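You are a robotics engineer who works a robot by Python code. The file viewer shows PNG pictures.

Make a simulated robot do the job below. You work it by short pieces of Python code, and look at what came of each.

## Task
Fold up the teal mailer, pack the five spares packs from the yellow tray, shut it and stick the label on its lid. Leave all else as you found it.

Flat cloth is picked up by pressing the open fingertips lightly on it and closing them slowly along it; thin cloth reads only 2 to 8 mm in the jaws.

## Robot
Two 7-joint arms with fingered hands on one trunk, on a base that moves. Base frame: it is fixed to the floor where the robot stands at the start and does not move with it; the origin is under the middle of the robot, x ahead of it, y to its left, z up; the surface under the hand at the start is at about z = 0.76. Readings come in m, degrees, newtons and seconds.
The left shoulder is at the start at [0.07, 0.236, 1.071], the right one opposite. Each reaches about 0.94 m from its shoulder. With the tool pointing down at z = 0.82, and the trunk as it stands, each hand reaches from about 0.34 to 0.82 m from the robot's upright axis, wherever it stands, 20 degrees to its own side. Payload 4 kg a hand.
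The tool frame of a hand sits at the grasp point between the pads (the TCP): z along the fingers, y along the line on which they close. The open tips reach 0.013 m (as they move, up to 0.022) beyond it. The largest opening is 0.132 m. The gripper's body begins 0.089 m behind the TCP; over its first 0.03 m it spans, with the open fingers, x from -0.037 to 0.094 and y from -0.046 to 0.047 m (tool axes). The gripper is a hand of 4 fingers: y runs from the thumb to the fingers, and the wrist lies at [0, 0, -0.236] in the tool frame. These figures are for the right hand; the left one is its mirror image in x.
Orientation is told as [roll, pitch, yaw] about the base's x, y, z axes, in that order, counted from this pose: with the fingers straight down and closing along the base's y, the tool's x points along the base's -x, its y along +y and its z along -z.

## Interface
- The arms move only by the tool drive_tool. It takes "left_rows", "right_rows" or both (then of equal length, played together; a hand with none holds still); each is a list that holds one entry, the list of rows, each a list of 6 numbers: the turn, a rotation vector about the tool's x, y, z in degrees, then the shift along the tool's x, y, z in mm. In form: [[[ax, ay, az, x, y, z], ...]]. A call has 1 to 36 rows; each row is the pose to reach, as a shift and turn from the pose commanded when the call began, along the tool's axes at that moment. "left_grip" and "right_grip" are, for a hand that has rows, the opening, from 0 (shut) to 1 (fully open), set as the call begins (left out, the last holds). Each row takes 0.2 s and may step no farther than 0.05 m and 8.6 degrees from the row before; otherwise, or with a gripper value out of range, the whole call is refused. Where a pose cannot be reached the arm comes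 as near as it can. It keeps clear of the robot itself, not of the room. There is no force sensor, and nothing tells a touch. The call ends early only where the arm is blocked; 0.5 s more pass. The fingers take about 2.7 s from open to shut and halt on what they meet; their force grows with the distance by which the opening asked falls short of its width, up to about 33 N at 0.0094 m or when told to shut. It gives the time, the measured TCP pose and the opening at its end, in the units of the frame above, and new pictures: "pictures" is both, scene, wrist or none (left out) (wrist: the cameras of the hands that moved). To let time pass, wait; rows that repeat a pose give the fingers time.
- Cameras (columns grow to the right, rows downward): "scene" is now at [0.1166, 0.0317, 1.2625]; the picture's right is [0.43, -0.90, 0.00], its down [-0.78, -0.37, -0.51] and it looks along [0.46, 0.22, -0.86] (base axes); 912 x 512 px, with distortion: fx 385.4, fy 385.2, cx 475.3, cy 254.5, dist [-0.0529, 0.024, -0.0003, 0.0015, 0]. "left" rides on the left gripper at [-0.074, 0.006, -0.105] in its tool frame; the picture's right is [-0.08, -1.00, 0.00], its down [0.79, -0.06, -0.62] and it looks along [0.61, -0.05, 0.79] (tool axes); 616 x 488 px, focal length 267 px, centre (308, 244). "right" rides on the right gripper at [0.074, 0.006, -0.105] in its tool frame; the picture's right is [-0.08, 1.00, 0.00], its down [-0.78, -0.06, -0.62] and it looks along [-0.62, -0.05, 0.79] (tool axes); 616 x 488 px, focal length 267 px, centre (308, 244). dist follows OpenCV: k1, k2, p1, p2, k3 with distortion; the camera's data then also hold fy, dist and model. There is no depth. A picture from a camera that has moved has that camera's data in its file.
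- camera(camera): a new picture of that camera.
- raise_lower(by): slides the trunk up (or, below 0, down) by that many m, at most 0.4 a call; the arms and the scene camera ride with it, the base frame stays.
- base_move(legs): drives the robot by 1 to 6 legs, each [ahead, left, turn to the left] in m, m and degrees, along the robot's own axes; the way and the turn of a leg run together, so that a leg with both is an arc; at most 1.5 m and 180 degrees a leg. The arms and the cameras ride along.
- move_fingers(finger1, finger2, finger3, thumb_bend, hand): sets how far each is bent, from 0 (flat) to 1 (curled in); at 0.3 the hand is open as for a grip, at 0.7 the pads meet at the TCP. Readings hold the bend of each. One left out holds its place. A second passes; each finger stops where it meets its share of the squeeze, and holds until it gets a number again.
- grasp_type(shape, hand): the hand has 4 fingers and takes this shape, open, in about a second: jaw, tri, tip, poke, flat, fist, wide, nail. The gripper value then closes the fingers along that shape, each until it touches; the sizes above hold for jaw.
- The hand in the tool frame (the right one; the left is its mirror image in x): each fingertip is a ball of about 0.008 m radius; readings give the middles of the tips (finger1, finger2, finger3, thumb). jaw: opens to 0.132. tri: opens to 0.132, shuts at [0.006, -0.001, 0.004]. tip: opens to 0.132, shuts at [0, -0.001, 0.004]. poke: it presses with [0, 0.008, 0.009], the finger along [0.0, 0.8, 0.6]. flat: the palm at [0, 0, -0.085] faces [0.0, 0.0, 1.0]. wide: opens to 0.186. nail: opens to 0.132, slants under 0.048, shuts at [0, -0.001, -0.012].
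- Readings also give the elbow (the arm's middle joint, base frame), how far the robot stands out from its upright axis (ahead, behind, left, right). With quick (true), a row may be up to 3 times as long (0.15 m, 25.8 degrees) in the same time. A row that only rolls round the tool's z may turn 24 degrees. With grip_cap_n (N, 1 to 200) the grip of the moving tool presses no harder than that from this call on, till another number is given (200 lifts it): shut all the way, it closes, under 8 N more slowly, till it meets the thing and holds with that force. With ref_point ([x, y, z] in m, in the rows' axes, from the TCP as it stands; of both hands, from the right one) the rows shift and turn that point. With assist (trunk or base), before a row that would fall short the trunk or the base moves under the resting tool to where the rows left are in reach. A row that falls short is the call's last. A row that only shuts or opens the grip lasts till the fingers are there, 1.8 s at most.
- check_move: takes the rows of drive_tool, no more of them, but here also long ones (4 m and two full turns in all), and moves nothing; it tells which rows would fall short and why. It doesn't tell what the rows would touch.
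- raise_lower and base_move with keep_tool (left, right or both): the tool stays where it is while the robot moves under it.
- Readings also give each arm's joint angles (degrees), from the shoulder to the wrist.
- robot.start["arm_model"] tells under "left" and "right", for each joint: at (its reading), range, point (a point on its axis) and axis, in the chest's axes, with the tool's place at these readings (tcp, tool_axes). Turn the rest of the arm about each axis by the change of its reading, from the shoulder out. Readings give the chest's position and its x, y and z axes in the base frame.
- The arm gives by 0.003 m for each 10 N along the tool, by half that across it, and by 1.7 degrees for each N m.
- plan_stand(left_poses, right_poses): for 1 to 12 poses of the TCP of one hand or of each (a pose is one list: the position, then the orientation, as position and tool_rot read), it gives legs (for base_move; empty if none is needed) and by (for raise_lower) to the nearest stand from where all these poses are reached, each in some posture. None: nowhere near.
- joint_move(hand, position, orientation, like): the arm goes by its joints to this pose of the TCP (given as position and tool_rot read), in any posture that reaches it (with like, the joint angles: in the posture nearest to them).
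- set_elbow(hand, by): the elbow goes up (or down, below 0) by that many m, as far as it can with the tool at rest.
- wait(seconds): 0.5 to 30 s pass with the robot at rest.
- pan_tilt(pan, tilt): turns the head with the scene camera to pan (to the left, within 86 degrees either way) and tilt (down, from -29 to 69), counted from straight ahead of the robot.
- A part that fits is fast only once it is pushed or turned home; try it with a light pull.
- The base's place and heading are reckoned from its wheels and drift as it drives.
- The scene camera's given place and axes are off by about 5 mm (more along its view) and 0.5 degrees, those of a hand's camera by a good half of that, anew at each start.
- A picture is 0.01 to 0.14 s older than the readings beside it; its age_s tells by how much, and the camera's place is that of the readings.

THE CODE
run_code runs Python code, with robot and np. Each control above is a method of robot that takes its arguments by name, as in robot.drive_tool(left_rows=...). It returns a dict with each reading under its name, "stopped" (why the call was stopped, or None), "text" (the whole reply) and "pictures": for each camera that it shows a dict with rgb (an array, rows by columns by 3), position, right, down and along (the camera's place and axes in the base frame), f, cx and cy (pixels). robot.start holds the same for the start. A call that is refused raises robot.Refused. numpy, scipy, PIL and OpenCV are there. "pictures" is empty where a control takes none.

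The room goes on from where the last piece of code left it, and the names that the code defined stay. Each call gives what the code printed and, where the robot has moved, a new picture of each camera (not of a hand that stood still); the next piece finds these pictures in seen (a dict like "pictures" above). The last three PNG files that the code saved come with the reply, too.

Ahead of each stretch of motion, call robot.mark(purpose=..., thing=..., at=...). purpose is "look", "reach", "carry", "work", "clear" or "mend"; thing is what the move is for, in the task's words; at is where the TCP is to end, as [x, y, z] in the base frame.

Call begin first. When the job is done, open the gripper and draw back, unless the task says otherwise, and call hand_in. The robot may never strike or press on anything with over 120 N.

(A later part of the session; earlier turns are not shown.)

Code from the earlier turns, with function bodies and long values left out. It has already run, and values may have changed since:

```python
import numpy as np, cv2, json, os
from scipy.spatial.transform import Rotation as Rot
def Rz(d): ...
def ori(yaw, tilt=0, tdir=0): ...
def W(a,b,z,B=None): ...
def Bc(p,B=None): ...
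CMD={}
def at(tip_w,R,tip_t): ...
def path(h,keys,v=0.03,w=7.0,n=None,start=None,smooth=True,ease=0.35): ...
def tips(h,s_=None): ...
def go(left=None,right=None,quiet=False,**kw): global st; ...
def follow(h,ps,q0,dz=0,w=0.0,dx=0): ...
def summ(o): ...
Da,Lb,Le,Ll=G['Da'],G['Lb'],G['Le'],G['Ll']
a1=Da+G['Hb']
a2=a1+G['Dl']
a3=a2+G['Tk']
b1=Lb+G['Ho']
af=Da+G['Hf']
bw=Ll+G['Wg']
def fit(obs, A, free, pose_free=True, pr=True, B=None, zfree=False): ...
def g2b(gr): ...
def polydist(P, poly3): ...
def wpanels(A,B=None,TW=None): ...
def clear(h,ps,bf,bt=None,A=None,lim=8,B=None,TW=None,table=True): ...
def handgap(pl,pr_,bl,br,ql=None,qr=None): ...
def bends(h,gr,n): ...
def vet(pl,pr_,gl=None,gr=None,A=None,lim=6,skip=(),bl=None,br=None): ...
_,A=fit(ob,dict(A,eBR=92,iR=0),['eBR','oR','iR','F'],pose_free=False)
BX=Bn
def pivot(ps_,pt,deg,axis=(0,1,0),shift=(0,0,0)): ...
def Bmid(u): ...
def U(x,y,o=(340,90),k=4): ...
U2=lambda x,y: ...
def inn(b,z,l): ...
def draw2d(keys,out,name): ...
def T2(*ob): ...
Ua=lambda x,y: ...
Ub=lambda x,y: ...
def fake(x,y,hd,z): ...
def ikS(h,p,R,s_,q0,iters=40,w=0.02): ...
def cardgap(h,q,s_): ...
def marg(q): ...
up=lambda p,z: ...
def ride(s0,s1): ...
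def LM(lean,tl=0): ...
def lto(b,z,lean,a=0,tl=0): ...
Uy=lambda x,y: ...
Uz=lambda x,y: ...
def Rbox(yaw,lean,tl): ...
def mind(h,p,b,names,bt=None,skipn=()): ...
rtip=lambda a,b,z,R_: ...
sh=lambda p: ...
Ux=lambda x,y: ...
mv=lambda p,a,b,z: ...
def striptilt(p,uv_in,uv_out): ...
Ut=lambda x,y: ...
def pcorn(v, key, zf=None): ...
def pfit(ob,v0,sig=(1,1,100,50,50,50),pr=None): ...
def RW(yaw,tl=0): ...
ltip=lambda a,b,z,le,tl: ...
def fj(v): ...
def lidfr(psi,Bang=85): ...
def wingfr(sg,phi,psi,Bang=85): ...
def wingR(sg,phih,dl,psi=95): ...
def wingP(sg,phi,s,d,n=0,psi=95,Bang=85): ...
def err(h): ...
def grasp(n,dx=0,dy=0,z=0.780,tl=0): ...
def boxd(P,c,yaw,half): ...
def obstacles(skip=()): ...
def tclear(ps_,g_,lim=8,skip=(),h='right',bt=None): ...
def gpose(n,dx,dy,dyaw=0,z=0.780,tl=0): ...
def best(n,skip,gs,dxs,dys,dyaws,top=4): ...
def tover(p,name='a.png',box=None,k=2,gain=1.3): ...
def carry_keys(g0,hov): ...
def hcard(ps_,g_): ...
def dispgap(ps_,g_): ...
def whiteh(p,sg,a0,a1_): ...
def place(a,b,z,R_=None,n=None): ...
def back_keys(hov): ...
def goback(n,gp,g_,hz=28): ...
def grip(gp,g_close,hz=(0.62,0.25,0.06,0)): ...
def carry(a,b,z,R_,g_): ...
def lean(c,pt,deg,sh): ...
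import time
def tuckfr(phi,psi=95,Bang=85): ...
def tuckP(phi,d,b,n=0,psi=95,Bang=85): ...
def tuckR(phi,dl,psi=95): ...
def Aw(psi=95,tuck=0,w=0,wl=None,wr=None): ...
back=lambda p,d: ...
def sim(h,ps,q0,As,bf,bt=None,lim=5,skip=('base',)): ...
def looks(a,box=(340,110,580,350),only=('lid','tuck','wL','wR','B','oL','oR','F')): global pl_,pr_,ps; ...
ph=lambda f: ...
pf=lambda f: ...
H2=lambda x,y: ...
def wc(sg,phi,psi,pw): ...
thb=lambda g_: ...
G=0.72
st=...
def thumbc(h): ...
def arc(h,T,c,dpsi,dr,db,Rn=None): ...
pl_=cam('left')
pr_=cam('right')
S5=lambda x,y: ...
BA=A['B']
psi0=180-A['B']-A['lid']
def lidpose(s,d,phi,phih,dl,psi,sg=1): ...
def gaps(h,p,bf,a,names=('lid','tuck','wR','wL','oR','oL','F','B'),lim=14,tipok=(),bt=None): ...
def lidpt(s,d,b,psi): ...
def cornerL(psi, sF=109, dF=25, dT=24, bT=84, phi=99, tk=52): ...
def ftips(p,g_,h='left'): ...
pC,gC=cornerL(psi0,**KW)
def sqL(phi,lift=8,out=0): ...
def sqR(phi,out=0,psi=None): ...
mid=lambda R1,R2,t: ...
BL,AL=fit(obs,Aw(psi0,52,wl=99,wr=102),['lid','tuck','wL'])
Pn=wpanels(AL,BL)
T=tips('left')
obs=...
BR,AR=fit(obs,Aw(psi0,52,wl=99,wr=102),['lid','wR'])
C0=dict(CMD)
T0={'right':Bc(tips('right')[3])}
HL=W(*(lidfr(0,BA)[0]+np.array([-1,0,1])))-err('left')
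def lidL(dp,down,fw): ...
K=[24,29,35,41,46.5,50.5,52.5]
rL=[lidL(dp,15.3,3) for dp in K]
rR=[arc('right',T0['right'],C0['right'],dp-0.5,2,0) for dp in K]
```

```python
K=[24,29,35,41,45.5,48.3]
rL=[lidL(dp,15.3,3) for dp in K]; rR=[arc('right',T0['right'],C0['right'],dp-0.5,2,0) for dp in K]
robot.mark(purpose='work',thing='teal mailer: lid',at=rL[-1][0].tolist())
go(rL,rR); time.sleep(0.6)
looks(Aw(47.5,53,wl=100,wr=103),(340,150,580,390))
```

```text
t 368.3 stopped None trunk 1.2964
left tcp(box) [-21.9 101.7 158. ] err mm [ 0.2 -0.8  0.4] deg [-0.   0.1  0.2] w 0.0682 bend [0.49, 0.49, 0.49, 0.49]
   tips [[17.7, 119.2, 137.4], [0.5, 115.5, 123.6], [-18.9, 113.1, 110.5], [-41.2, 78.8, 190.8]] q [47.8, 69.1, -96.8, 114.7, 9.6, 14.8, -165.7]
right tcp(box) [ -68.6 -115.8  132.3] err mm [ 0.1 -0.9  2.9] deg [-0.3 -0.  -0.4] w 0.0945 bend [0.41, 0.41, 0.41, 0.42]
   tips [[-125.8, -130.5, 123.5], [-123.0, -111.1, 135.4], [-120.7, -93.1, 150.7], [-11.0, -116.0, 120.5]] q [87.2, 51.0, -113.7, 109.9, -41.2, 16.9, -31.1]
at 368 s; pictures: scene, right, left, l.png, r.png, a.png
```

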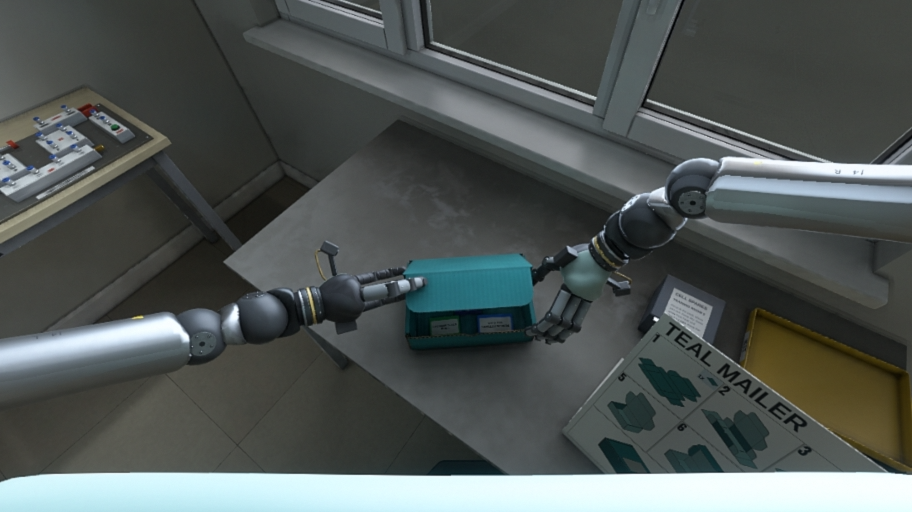

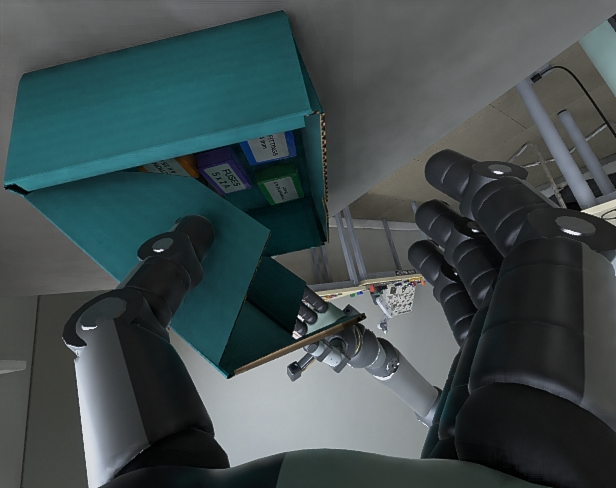

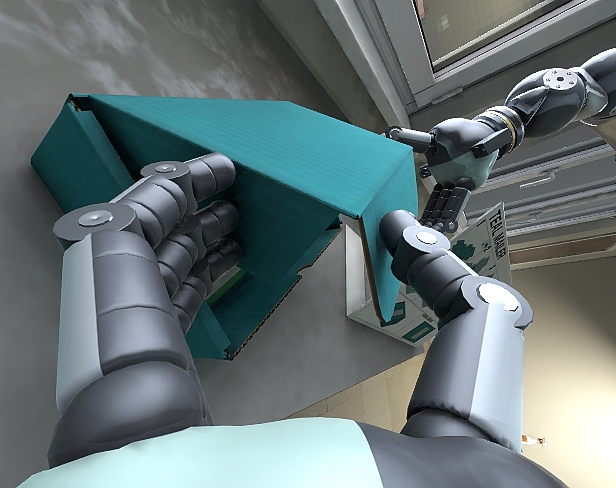

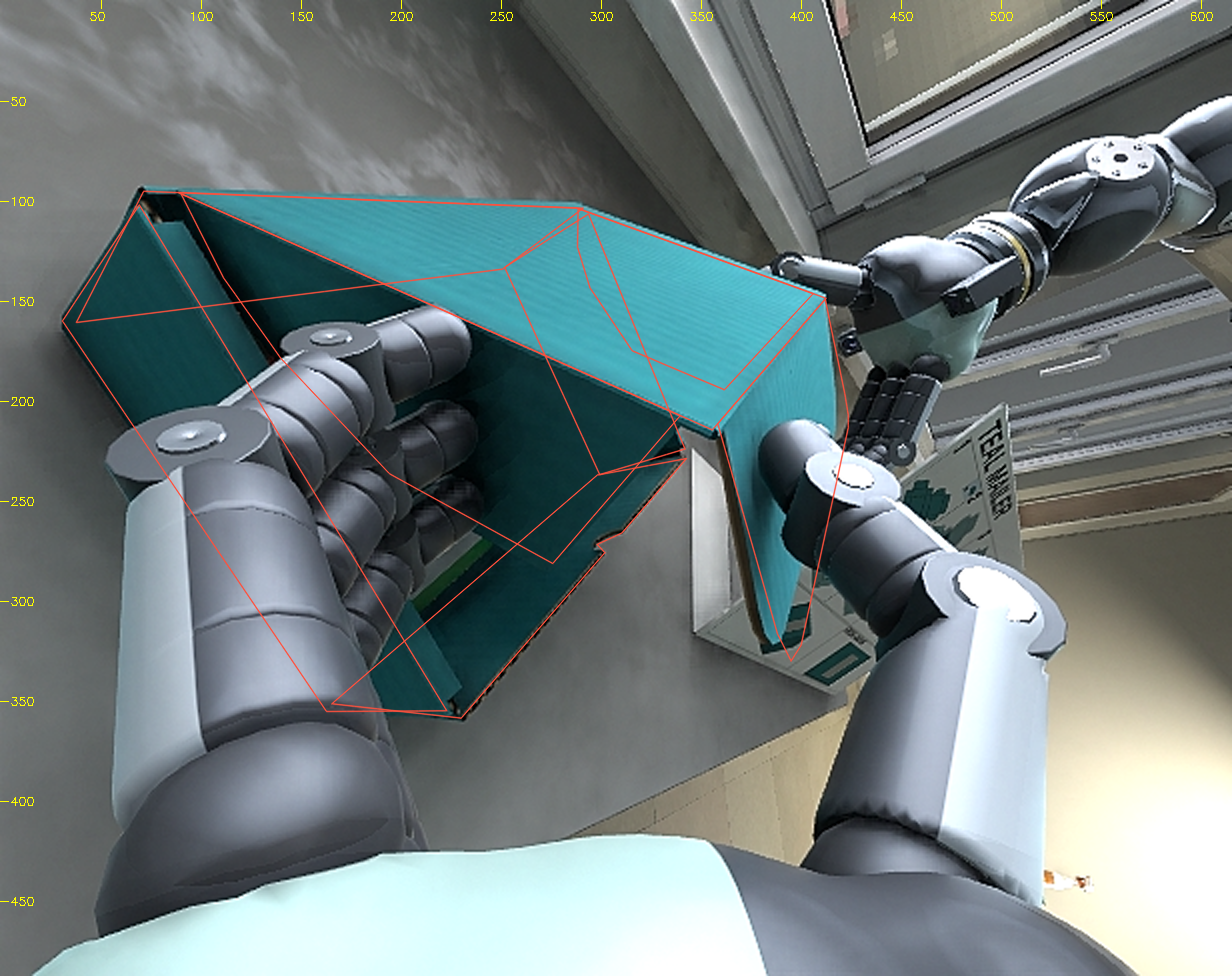

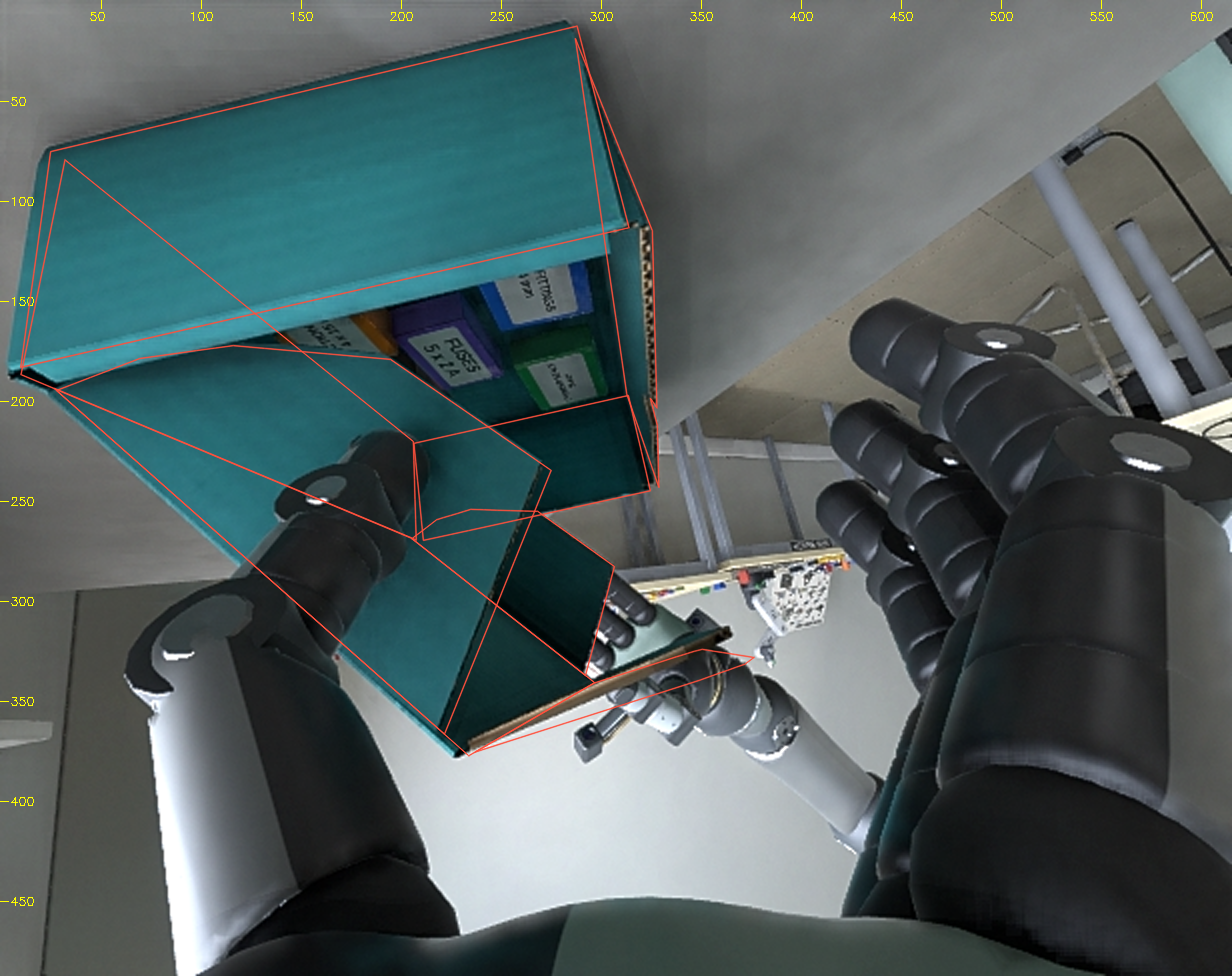

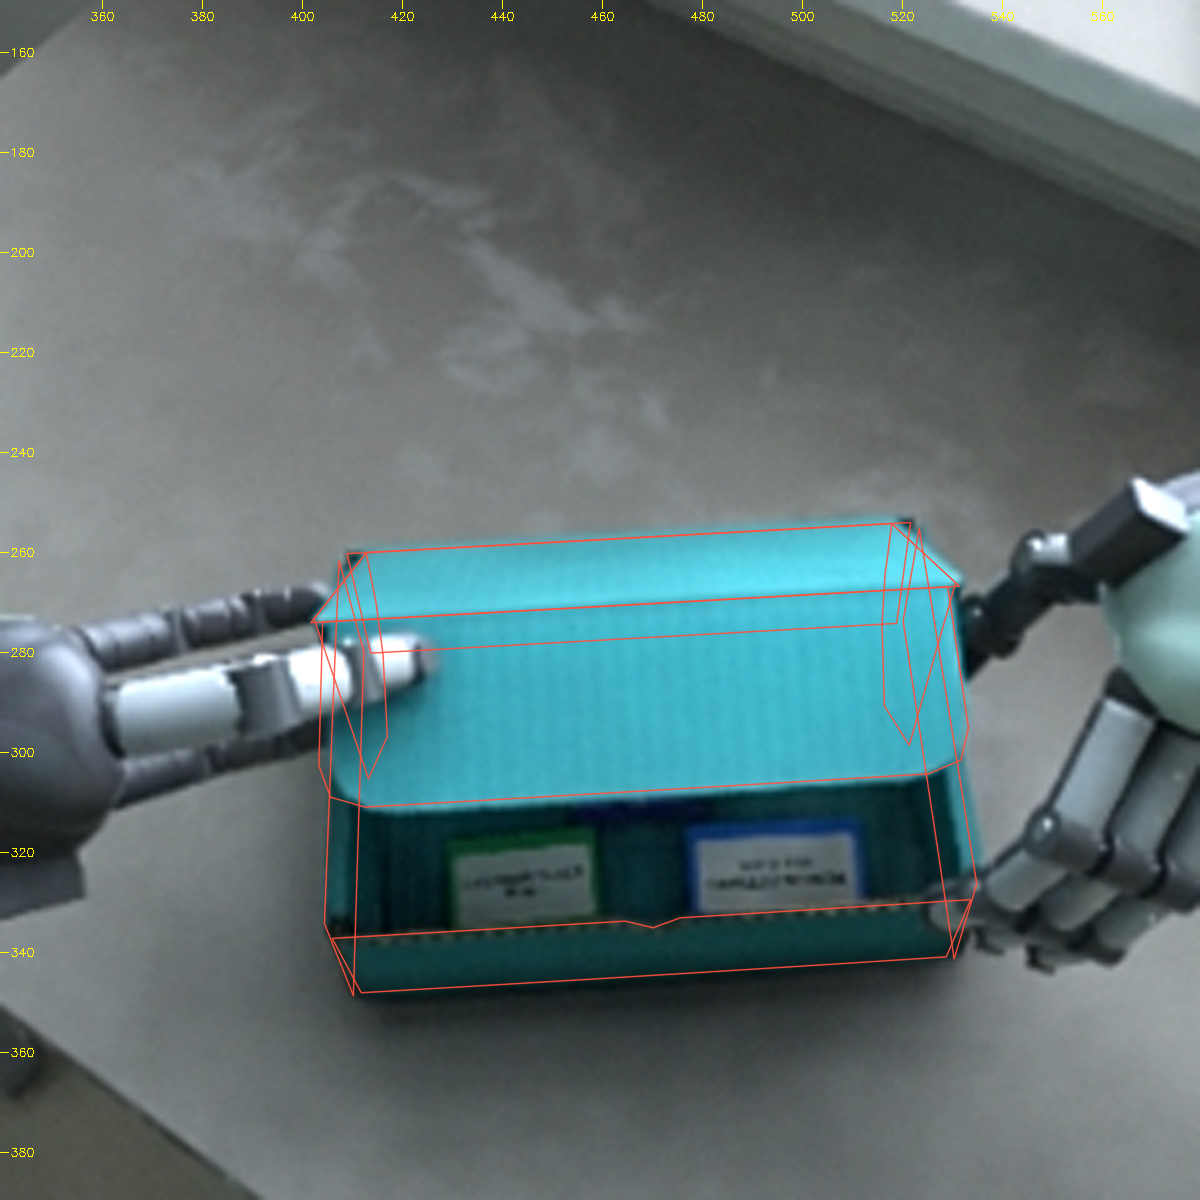

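```python
A.update(Aw(47.5,58,wl=100,wr=103)); GP=0.40
fT=lambda g_:np.array([0,0.0086+0.0655*g_,0.005])
def pushR(psi,phi,d,p,b=25,n=-11,yaw=90,lean=0):
    R_=Rz(BX['th'])@Rot.from_euler('y',-p,degrees=True).as_matrix()@Rot.from_euler('x',lean,degrees=True).as_matrix()@ori(yaw)
    return at(tuckP(phi,d,b,n,psi,BA),R_,fT(GP))
def lidgap(P,psi): H,es,ed=lidfr(psi,BA); q=Bc(P)-H; return np.round([q@es,-(q@ed)],1)
KP=[(47.5,58,48,22),(44,70,46.5,24),(39,83,44.5,27),(33,96,42,30),(28,102,40.5,31),(21,104,39,31)]
for b in (0,25,45):
    ps_=[pushR(*k,b=b) for k in KP]; o=follow('right',path('right',[ps_[0]],n=10)+ps_,st['right_joint angles'])
    print(b,summ(o),'card',round(min(cardgap('right',q,st) for q,_,_ in o)),hcard(ps_,GP))
for k in KP:
    p=pushR(*k); print(k,np.round(Bc(p[0]+p[1]@fT(GP))),'thumb',lidgap(p[0]+p[1]@thb(GP),k[0]),'tuck tip',np.round(Bc(tuckP(k[1],66.5,0,0,k[0],BA))),gaps('right',p,g2b(GP),Aw(k[0],k[1],90),tipok=('tuck',)))
print(np.round(Rz(BX['th']).T@CMD['left'][1],2))
def stopL(yaw,pitch,roll,b,z=60,gap=0):
    zt=np.array([-np.sin(np.radians(yaw))*np.cos(np.radians(pitch)),-np.cos(np.radians(yaw))*np.cos(np.radians(pitch)),-np.sin(np.radians(pitch))])
    x=np.cross([0,0,-1.],zt); x/=np.linalg.norm(x); y=np.cross(zt,x); R_=np.c_[x,y,zt]@Rot.from_euler('z',roll,degrees=True).as_matrix(); R_=Rz(BX['th'])@R_
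    f=min(ftips((np.zeros(3),R_),gC),key=lambda t_:(Rz(BX['th']).T@t_)[0])
    return (W(Da+z/np.tan(np.radians(BA))+3+8+gap,b,z)-f,R_)
for yaw,pitch,roll,b in ((15,30,0,50),(15,35,-20,45),(15,35,20,45),(20,40,0,35),(20,40,-25,35),(20,40,25,35)):
    p=stopL(yaw,pitch,roll,b); o=follow('left',path('left',[p],n=10),st['left_joint angles'])
    print((yaw,pitch,roll,b),'turn',round(np.degrees(Rot.from_matrix(p[1]@CMD['left'][1].T).magnitude())),summ(o),np.round([Bc(t_) for t_ in ftips(p,gC)]).tolist(),np.round(Bc(p[0]+p[1]@thb(gC))),gaps('left',p,g2b(gC),Aw(47,58,90),tipok=('B',)),clear('left',p,g2b(gC),lim=25),[handgap(p,pushR(*k),g2b(gC),g2b(GP))[0] for k in KP[::2]])
```

```text
0 err 0.000 margins [ 66.  22.  24.  21.  10.  76. 143.] end [  94.   -1. -123.  116.  -72.  -39.   26.] card 85 154
25 err 0.000 margins [ 66.  17.  25.  23.  10.  79. 143.] end [  94.   -6. -122.  113.  -72.  -36.   27.] card 85 176
45 err 0.000 margins [ 66.  14.  25.  24.   9.  80. 143.] end [  94.   -9. -122.  110.  -72.  -35.   28.] card 85 193
(47.5, 58, 48, 22) [-70.  25. 188.] thumb [164.4  31.7] tuck tip [-86.  -0. 174.] {}
(44, 70, 46.5, 24) [-74.  25. 169.] thumb [154.2  26. ] tuck tip [-87.   0. 150.] {}
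(39, 83, 44.5, 27) [-76.  25. 147.] thumb [142.   22.2] tuck tip [-84.  -0. 123.] {'lid': ('th.2', 11.7)}
(33, 96, 42, 30) [-74.  25. 124.] thumb [128.8  20.5] tuck tip [-76.   0.  97.] {'lid': ('th.2', 10.1)}
(28, 102, 40.5, 31) [-74.  25. 109.] thumb [120.3  19.2] tuck tip [-71.   0.  81.] {'lid': ('th.2', 8.7)}
(21, 104, 39, 31) [-76.  25.  91.] thumb [112.   15.8] tuck tip [-68.  -0.  62.] {'lid': ('th.2', 5.3), 'F': ('f2.2', 13.1)}
[[-0.81  0.47  0.36]
 [-0.14  0.43 -0.89]
 [-0.57 -0.77 -0.28]]
(15, 30, 0, 50) turn 42 err 0.000 margins [99. 48. 42. 32. 51. 59.  9.] end [  71.   25. -105.   52.  -33.   56. -147.] [[138.0, 38.0, 60.0], [116.0, 44.0, 60.0], [93.0, 50.0, 60.0]] [105.   3. 135.] {'lid': ('f3.1', 6.5), 'B': ('f3.1', 4.8)} {} [107, 104, 102]
(15, 35, -20, 45) turn 54 err 0.000 margins [98. 44. 43. 31. 44. 62. 11.] end [  72.   21. -104.   47.  -40.   53. -131.] [[138.0, 43.0, 47.0], [116.0, 44.0, 54.0], [93.0, 45.0, 60.0]] [132.  -8. 120.] {'lid': ('f3.1', 3.5), 'B': ('f3.1', 2.3)} {} [137, 136, 121]
(15, 35, 20, 45) turn 38 err 0.000 margins [96. 52. 41. 31. 51. 69.  8.] end [  74.   29. -106.   63.  -33.   46. -163.] [[133.0, 25.0, 73.0], [113.0, 35.0, 66.0], [93.0, 45.0, 60.0]] [ 73.  -2. 133.] {'lid': ('f3.2', 7.0), 'B': ('f3.1', 6.6)} {} [75, 71, 69]
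(20, 40, 0, 35) turn 46 err 0.000 margins [94. 43. 39. 31. 42. 66.  9.] end [  76.   20. -108.   52.  -42.   49. -151.] [[137.0, 19.0, 60.0], [115.0, 27.0, 60.0], [93.0, 35.0, 60.0]] [ 96. -24. 127.] {'lid': ('f3.2', 6.3), 'B': ('f3.1', 5.9)} {} [102, 101, 100]
(20, 40, -25, 35) turn 58 err 0.000 margins [96. 37. 38. 31. 38. 60. 11.] end [  74.   14. -109.   39.  -46.   55. -131.] [[137.0, 32.0, 45.0], [115.0, 34.0, 53.0], [93.0, 35.0, 60.0]] [132. -25. 113.] {'lid': ('f3.1', 3.8), 'B': ('f3.1', 3.2)} {} [126, 130, 119]
(20, 40, 25, 35) turn 44 err 0.000 margins [93. 47. 38. 31. 46. 70.  1.] end [  77.   24. -109.   62.  -38.   45. -171.] [[128.0, 9.0, 75.0], [111.0, 22.0, 67.0], [93.0, 35.0, 60.0]] [ 60. -12. 128.] {'lid': ('f3.2', 7.3), 'B': ('f3.1', 8.3)} {} [65, 60, 59]
at 368 s; pictures: none, as the robot has not moved
```

```python
c=CMD['right']; tgR=up(pushR(47.5,58,48,22,b=28),-1.5); print(np.round(Bc(tgR[0])))
ks=[(mv(c,1,-16,10)[0],c[1]),(W(-58,-138,185),mid(c[1],tgR[1],0.15)),(W(-45,-85,226),mid(c[1],tgR[1],0.5)),(mv(tgR,0,-14,16)[0],mid(c[1],tgR[1],0.95)),tgR]
rR=path('right',ks,v=0.036,w=7.3,ease=0.5); nR=len(rR)
c=CMD['left']; tp=c[0]+c[1]@thb(gC)
Rr=Rot.from_rotvec(c[1][:,0]*np.radians(6)).as_matrix(); sw=(tp+Rr@(c[0]-tp),Rr@c[1])
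if Bc(sw[0])[1]<Bc(c[0])[1]: Rr=Rr.T; sw=(tp+Rr@(c[0]-tp),Rr@c[1])
print('finger shift',np.round(Bc(ftips(sw,gC)[1])-Bc(ftips(c,gC)[1]),1))
tgL=stopL(22,40,0,35,gap=4)
ks=[mv(sw,6,8,14),(W(40,105,165),mid(sw[1],tgL[1],0.3)),(mv(tgL,8,30,32)[0],mid(sw[1],tgL[1],0.85)),tgL]
l2=path('left',ks,v=0.034,w=7.3,ease=0.5,start=sw)
rL=path('left',[sw],n=2)+[sw]*(nR-2)+l2; rR=rR+[tgR]*len(l2); print(len(rL))
br=bends('right',GP,len(rR))
for i in range(len(rL)):
    print(i,np.round(Bc(rL[i][0])),gaps('left',rL[i],g2b(gC),Aw(47.5,58,91),lim=10),np.round(Bc(rR[i][0])),gaps('right',rR[i],br[i],Aw(47.5,58,91),lim=10))
vet(rL,rR,gr=GP,A=None); print(hcard(rR,0.6))
```

```text
[-39.  28. 204.]
finger shift [-3.4  7.9  2.9]
20
0 [-23. 104. 158.] {'lid': ('f1.2', 7.9), 'tuck': ('th.2', -2.7), 'wL': ('f3.2', -0.0)} [ -68. -130.  138.] {'wR': ('th.2', 9.7)}
1 [-24. 106. 159.] {'tuck': ('th.2', -2.8), 'wL': ('f3.2', 3.9)} [ -62. -136.  161.] {}
2 [-24. 106. 159.] {'tuck': ('th.2', -2.8), 'wL': ('f3.2', 3.9)} [ -58. -138.  188.] {}
3 [-24. 106. 159.] {'tuck': ('th.2', -2.8), 'wL': ('f3.2', 3.9)} [ -54. -122.  211.] {}
4 [-24. 106. 159.] {'tuck': ('th.2', -2.8), 'wL': ('f3.2', 3.9)} [-47. -94. 225.] {}
5 [-24. 106. 159.] {'tuck': ('th.2', -2.8), 'wL': ('f3.2', 3.9)} [-42. -65. 226.] {}
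6 [-24. 106. 159.] {'tuck': ('th.2', -2.8), 'wL': ('f3.2', 3.9)} [-40. -33. 225.] {}
7 [-24. 106. 159.] {'tuck': ('th.2', -2.8), 'wL': ('f3.2', 3.9)} [-40.  -4. 223.] {}
8 [-24. 106. 159.] {'tuck': ('th.2', -2.8), 'wL': ('f3.2', 3.9)} [-39.  18. 218.] {}
9 [-24. 106. 159.] {'tuck': ('th.2', -2.8), 'wL': ('f3.2', 3.9)} [-39.  28. 204.] {'tuck': ('f3.2', 0.8)}
10 [-19. 113. 173.] {'tuck': ('th.2', 9.6)} [-39.  28. 204.] {'tuck': ('f3.2', 0.8)}
11 [ -3. 119. 172.] {'lid': ('th.2', 6.8), 'tuck': ('th.2', 6.6)} [-39.  28. 204.] {'tuck': ('f3.2', 0.8)}
12 [ 23. 114. 168.] {} [-39.  28. 204.] {'tuck': ('f3.2', 0.8)}
13 [ 46. 100. 163.] {'lid': ('f3.2', 2.6), 'wL': ('f3.2', 1.6)} [-39.  28. 204.] {'tuck': ('f3.2', 0.8)}
14 [ 70.  81. 157.] {'lid': ('f3.2', 3.8), 'wL': ('f3.2', 5.6)} [-39.  28. 204.] {'tuck': ('f3.2', 0.8)}
15 [ 92.  61. 148.] {} [-39.  28. 204.] {'tuck': ('f3.2', 0.8)}
16 [110.  43. 137.] {} [-39.  28. 204.] {'tuck': ('f3.2', 0.8)}
17 [119.  30. 122.] {} [-39.  28. 204.] {'tuck': ('f3.2', 0.8)}
18 [115.  15. 107.] {} [-39.  28. 204.] {'tuck': ('f3.2', 0.8)}
19 [110.   5.  96.] {'B': ('f3.2', 5.9)} [-39.  28. 204.] {'tuck': ('f3.2', 0.8)}
left err 0.000 margins [93. 40. 38. 23. 39. 63.  6.] end [  76.   17. -109.   47.  -45.   52. -155.] arm-obstacle mm 483
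right err 0.000 margins [ 64.  25.  33.  19.  11.  96. 139.] end [ 105.    2. -110.  116.  -73.  -15.   19.] arm-obstacle mm 85
hand gap (23, 'th.2', 'f3.2', 9)
CHECK 20 20 every row is in reach
73
at 368 s; pictures: scene
```

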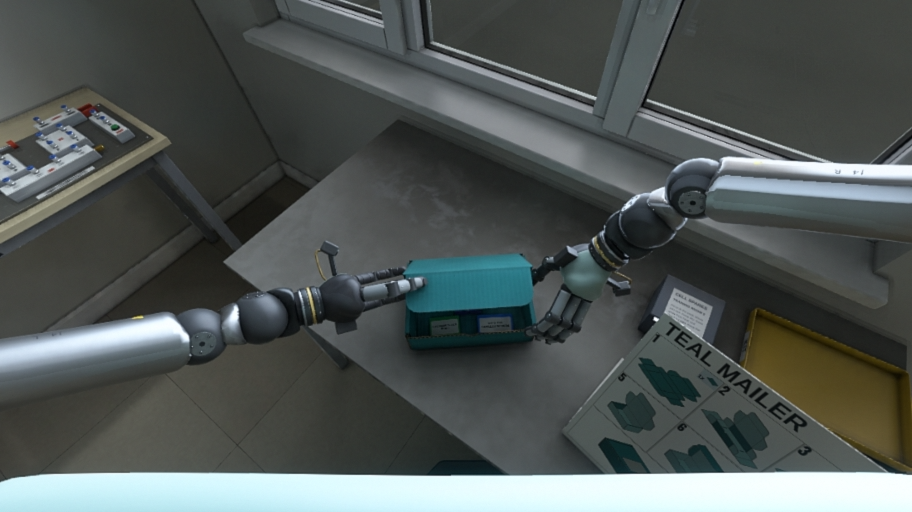

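```python
c=CMD['right']; tgR=up(pushR(47.5,58,48,22,b=26),-4)
ks=[(mv(c,1,-17,9)[0],c[1]),(W(-58,-140,185),mid(c[1],tgR[1],0.15)),(W(-45,-85,226),mid(c[1],tgR[1],0.5)),(mv(tgR,0,-12,17)[0],mid(c[1],tgR[1],0.95)),tgR]
rR=path('right',ks,n=11,ease=0.6); nR=len(rR)
ks=[mv(sw,6,10,17),(W(50,118,174),mid(sw[1],tgL[1],0.3)),(mv(tgL,9,30,34)[0],mid(sw[1],tgL[1],0.85)),tgL]
l2=path('left',ks,v=0.034,w=7.3,ease=0.6,start=sw)
rL=path('left',[sw],n=2)+[sw]*(nR-2)+l2; rR=rR+[tgR]*len(l2)
print([gaps('left',p,g2b(gC),Aw(48,58,91),lim=10) for p in l2]); vet(rL,rR,gr=GP,A=None)
robot.mark(purpose='reach',thing='teal mailer: tuck flap',at=tgR[0].tolist())
go(rL,rR,right_grip=GP); time.sleep(0.5)
looks(Aw(47,59,wl=90,wr=90),(340,150,580,390))
```

```text
[{'tuck': ('th.2', 7.6), 'wL': ('f3.2', 9.5)}, {}, {}, {}, {}, {}, {}, {}, {}, {'lid': ('f3.2', 10.0), 'B': ('f3.2', 9.4)}, {'B': ('f3.2', 5.9)}]
left err 0.000 margins [93. 40. 39. 23. 39. 63.  6.] end [  76.   17. -108.   47.  -45.   52. -155.] arm-obstacle mm 483
right err 0.000 margins [ 64.  25.  33.  20.  11.  96. 139.] end [ 105.    2. -111.  116.  -73.  -16.   19.] arm-obstacle mm 82
hand gap (25, 'th.2', 'f3.2', 10)
CHECK 22 22 every row is in reach
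t 374.0 stopped None trunk 1.2943
left tcp(box) [112.9   3.   95.4] err mm [ 2.9 -1.6 -0.4] deg [0.2 0.1 0.2] w 0.0679 bend [0.49, 0.49, 0.49, 0.5]
   tips [[142.8, 16.3, 60.4], [122.1, 24.6, 59.0], [100.0, 33.4, 59.7], [101.3, -25.4, 125.3]] q [76.5, 16.9, -109.7, 47.5, -43.4, 52.7, -153.1]
right tcp(box) [-39.4  28.2 202.3] err mm [-0.1  2.2  0.4] deg [-0.2  0.6 -0.1] w 0.0531 bend [0.54, 0.54, 0.54, 0.54]
   tips [[-69.1, 4.5, 184.5], [-69.3, 28.2, 185.3], [-69.4, 51.3, 187.1], [-5.6, 27.8, 213.5]] q [108.3, -0.1, -113.3, 115.8, -69.2, -13.4, 20.8]
at 374 s; pictures: scene, right, left, l.png, r.png, a.png
```

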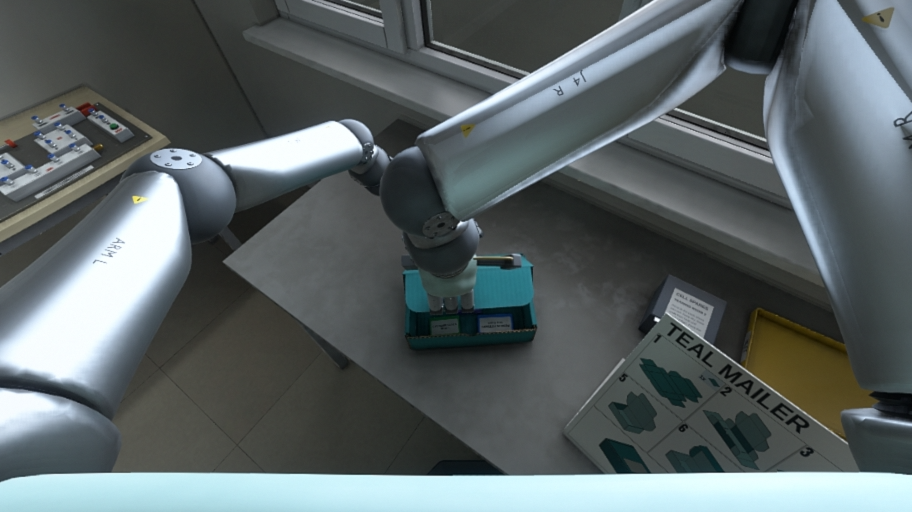

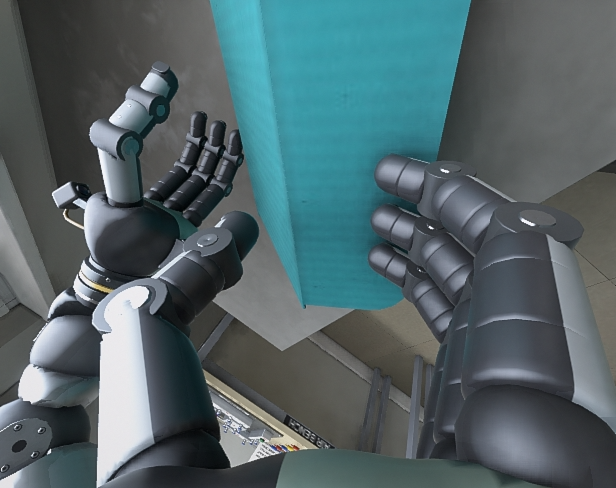

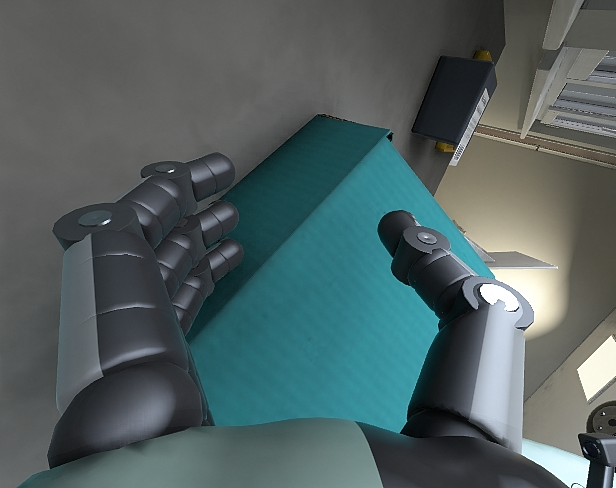

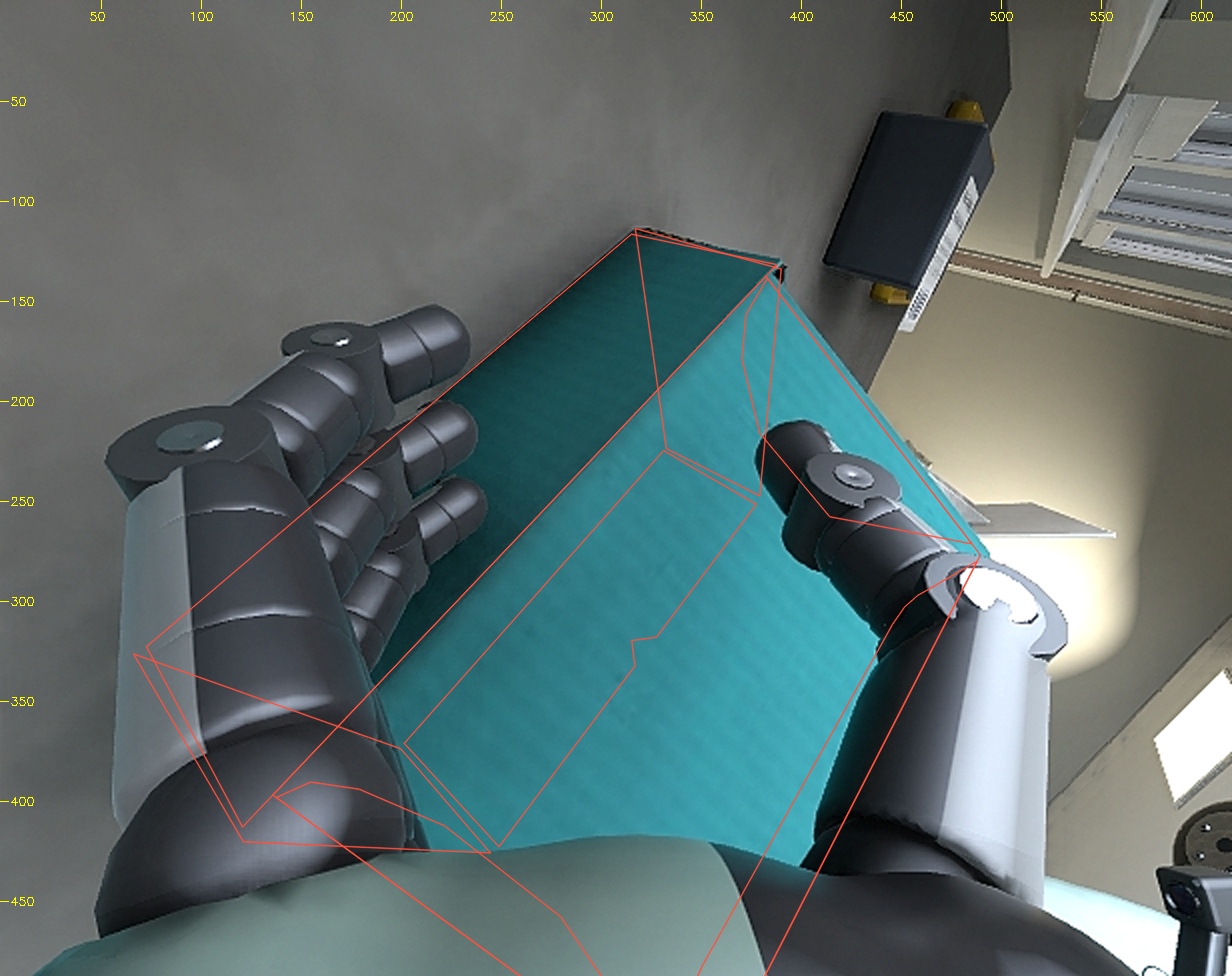

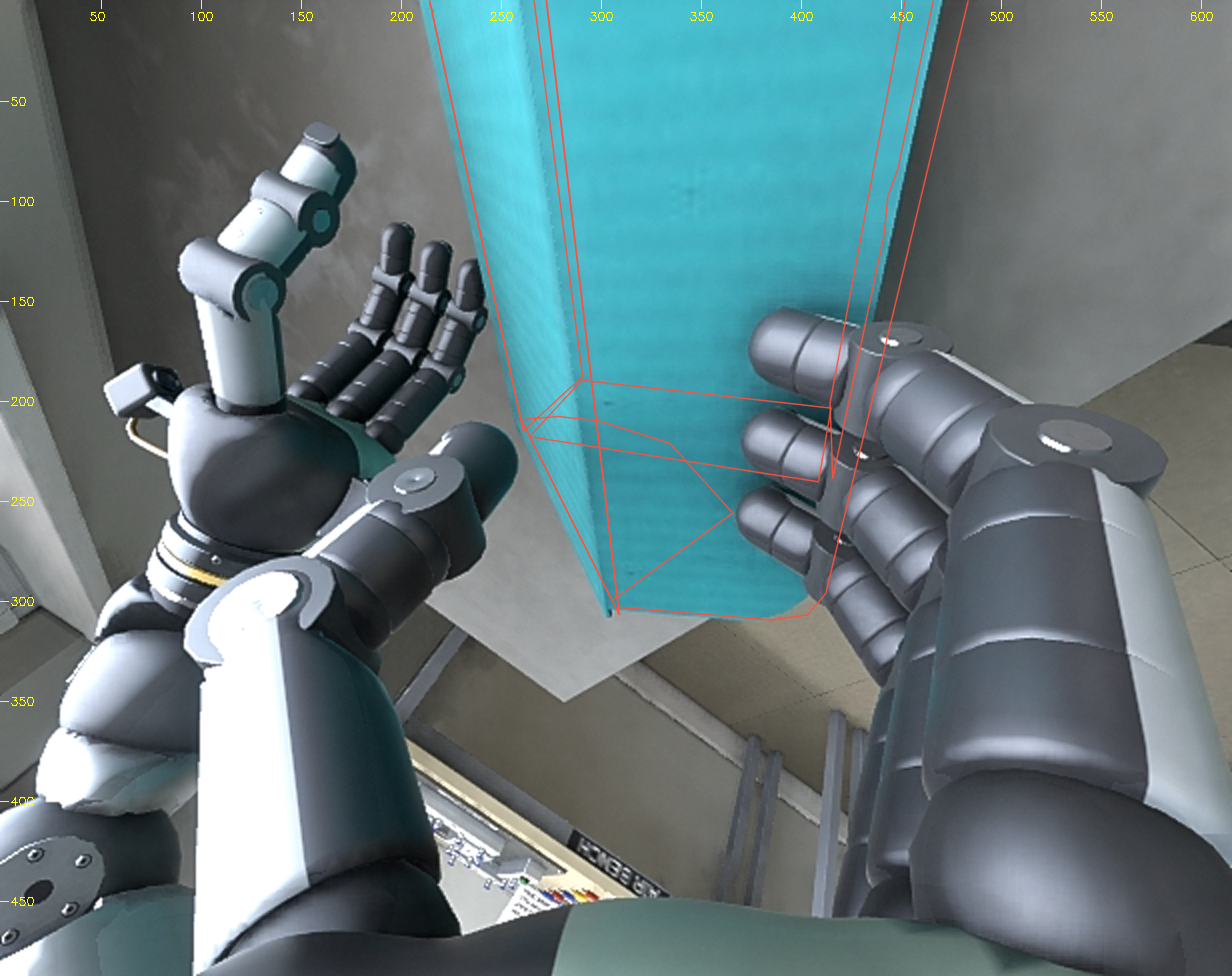

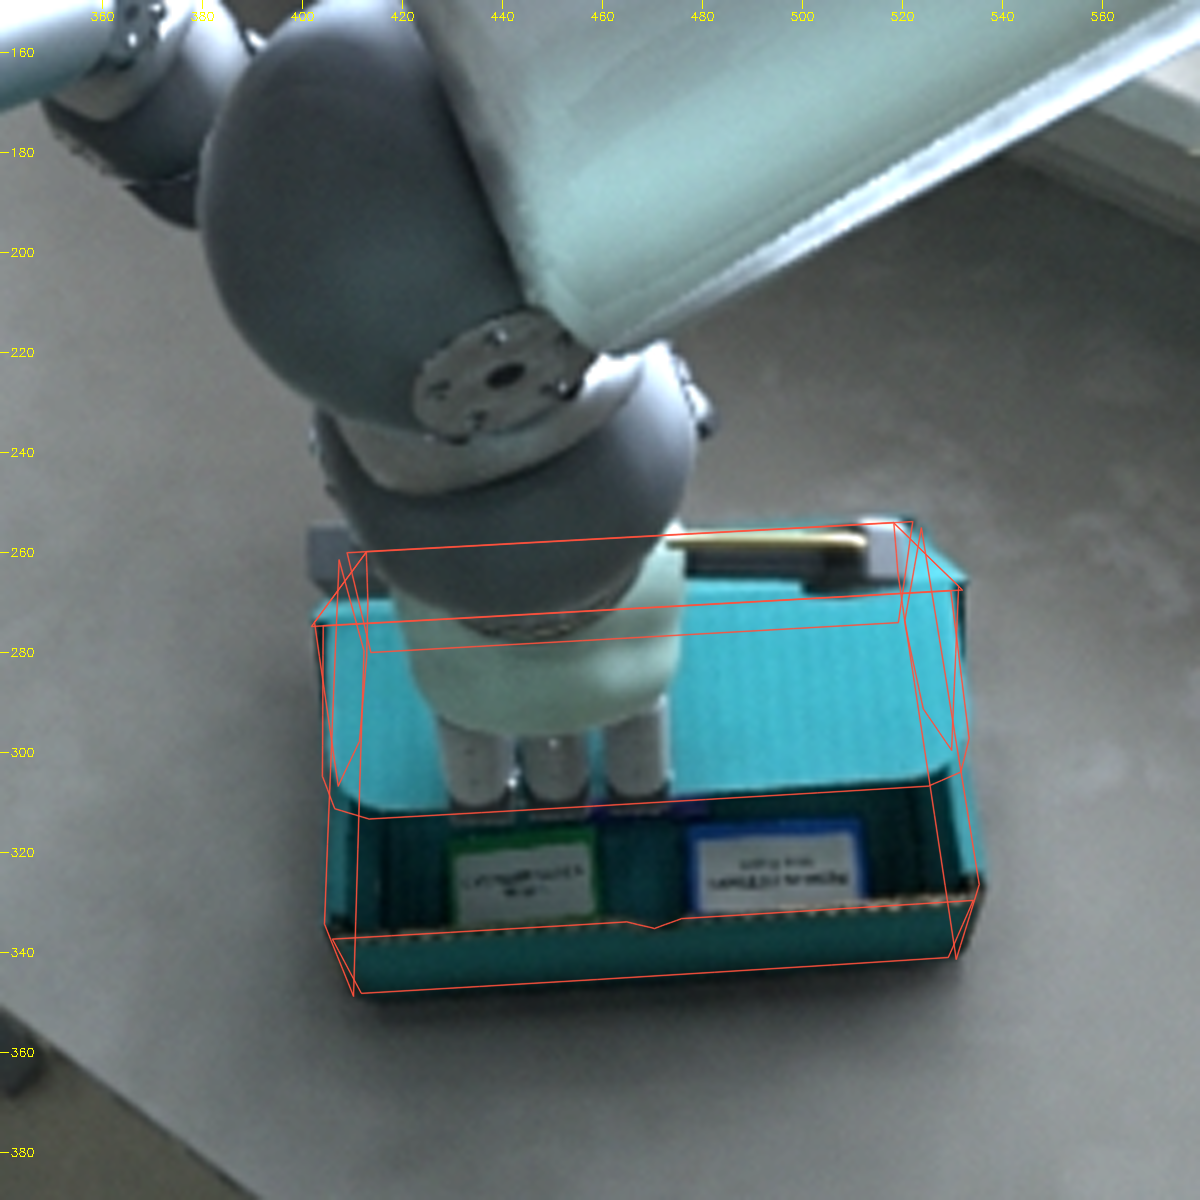

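```python
def interpK(KP,u): 
    K_=np.array(KP,float); t=np.linspace(0,1,len(K_)); return [float(np.interp(u,t,K_[:,j])) for j in range(K_.shape[1])]
KP=[(47.5,62,49,22),(44,72,47.5,24),(39,84,45.5,27),(33.5,96,43.5,30),(28,102,42,31)]
us=[0.08,0.2,0.36,0.53,0.7,0.85,0.95,1.0]
rR=[mv(pushR(*interpK(KP,u),b=26),3*u,0,-0.5) for u in us]
c=CMD['left']; rL=[mv(c,-4,0,0),mv(c,-6.5,0,0)]+[mv(c,-7,0,0)]*(len(us)-2)
vet(rL,rR,A=None)
robot.mark(purpose='work',thing='teal mailer: tuck flap',at=rR[-1][0].tolist())
go(rL,rR); time.sleep(0.5)
looks(Aw(28,102,wl=90,wr=90),(340,150,580,390))
```

```text
left err 0.000 margins [93. 41. 38. 48. 40. 64. 19.] end [  76.   19. -108.   51.  -44.   51. -153.] arm-obstacle mm 493
right err 0.000 margins [ 62.  15.  23.  27.  15.  83. 143.] end [ 101.   -8. -124.  115.  -69.  -32.   29.] arm-obstacle mm 248
hand gap (93, 'th.1', 'th.2', 7)
CHECK 8 8 every row is in reach
t 376.9 stopped None trunk 1.2943
left tcp(box) [105.8   3.1  93.4] err mm [ 2.8 -1.5 -2.4] deg [0.3 0.1 0.1] w 0.0678 bend [0.49, 0.49, 0.49, 0.5]
   tips [[135.7, 16.5, 58.4], [115.0, 24.8, 57.0], [92.9, 33.7, 57.7], [94.0, -25.3, 123.2]] q [76.3, 18.5, -108.5, 50.6, -43.5, 50.5, -152.9]
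right tcp(box) [-46.7  27.5 129.8] err mm [-2.4  1.5  0.4] deg [-0.2  0.5  0.1] w 0.0525 bend [0.54, 0.54, 0.54, 0.54]
   tips [[-74.4, 4.1, 107.8], [-75.2, 27.6, 107.0], [-74.3, 50.6, 108.0], [-15.1, 27.2, 146.2]] q [100.5, -8.4, -123.4, 114.7, -68.8, -31.5, 29.7]
at 377 s; pictures: scene, right, left, l.png, r.png, a.png
```

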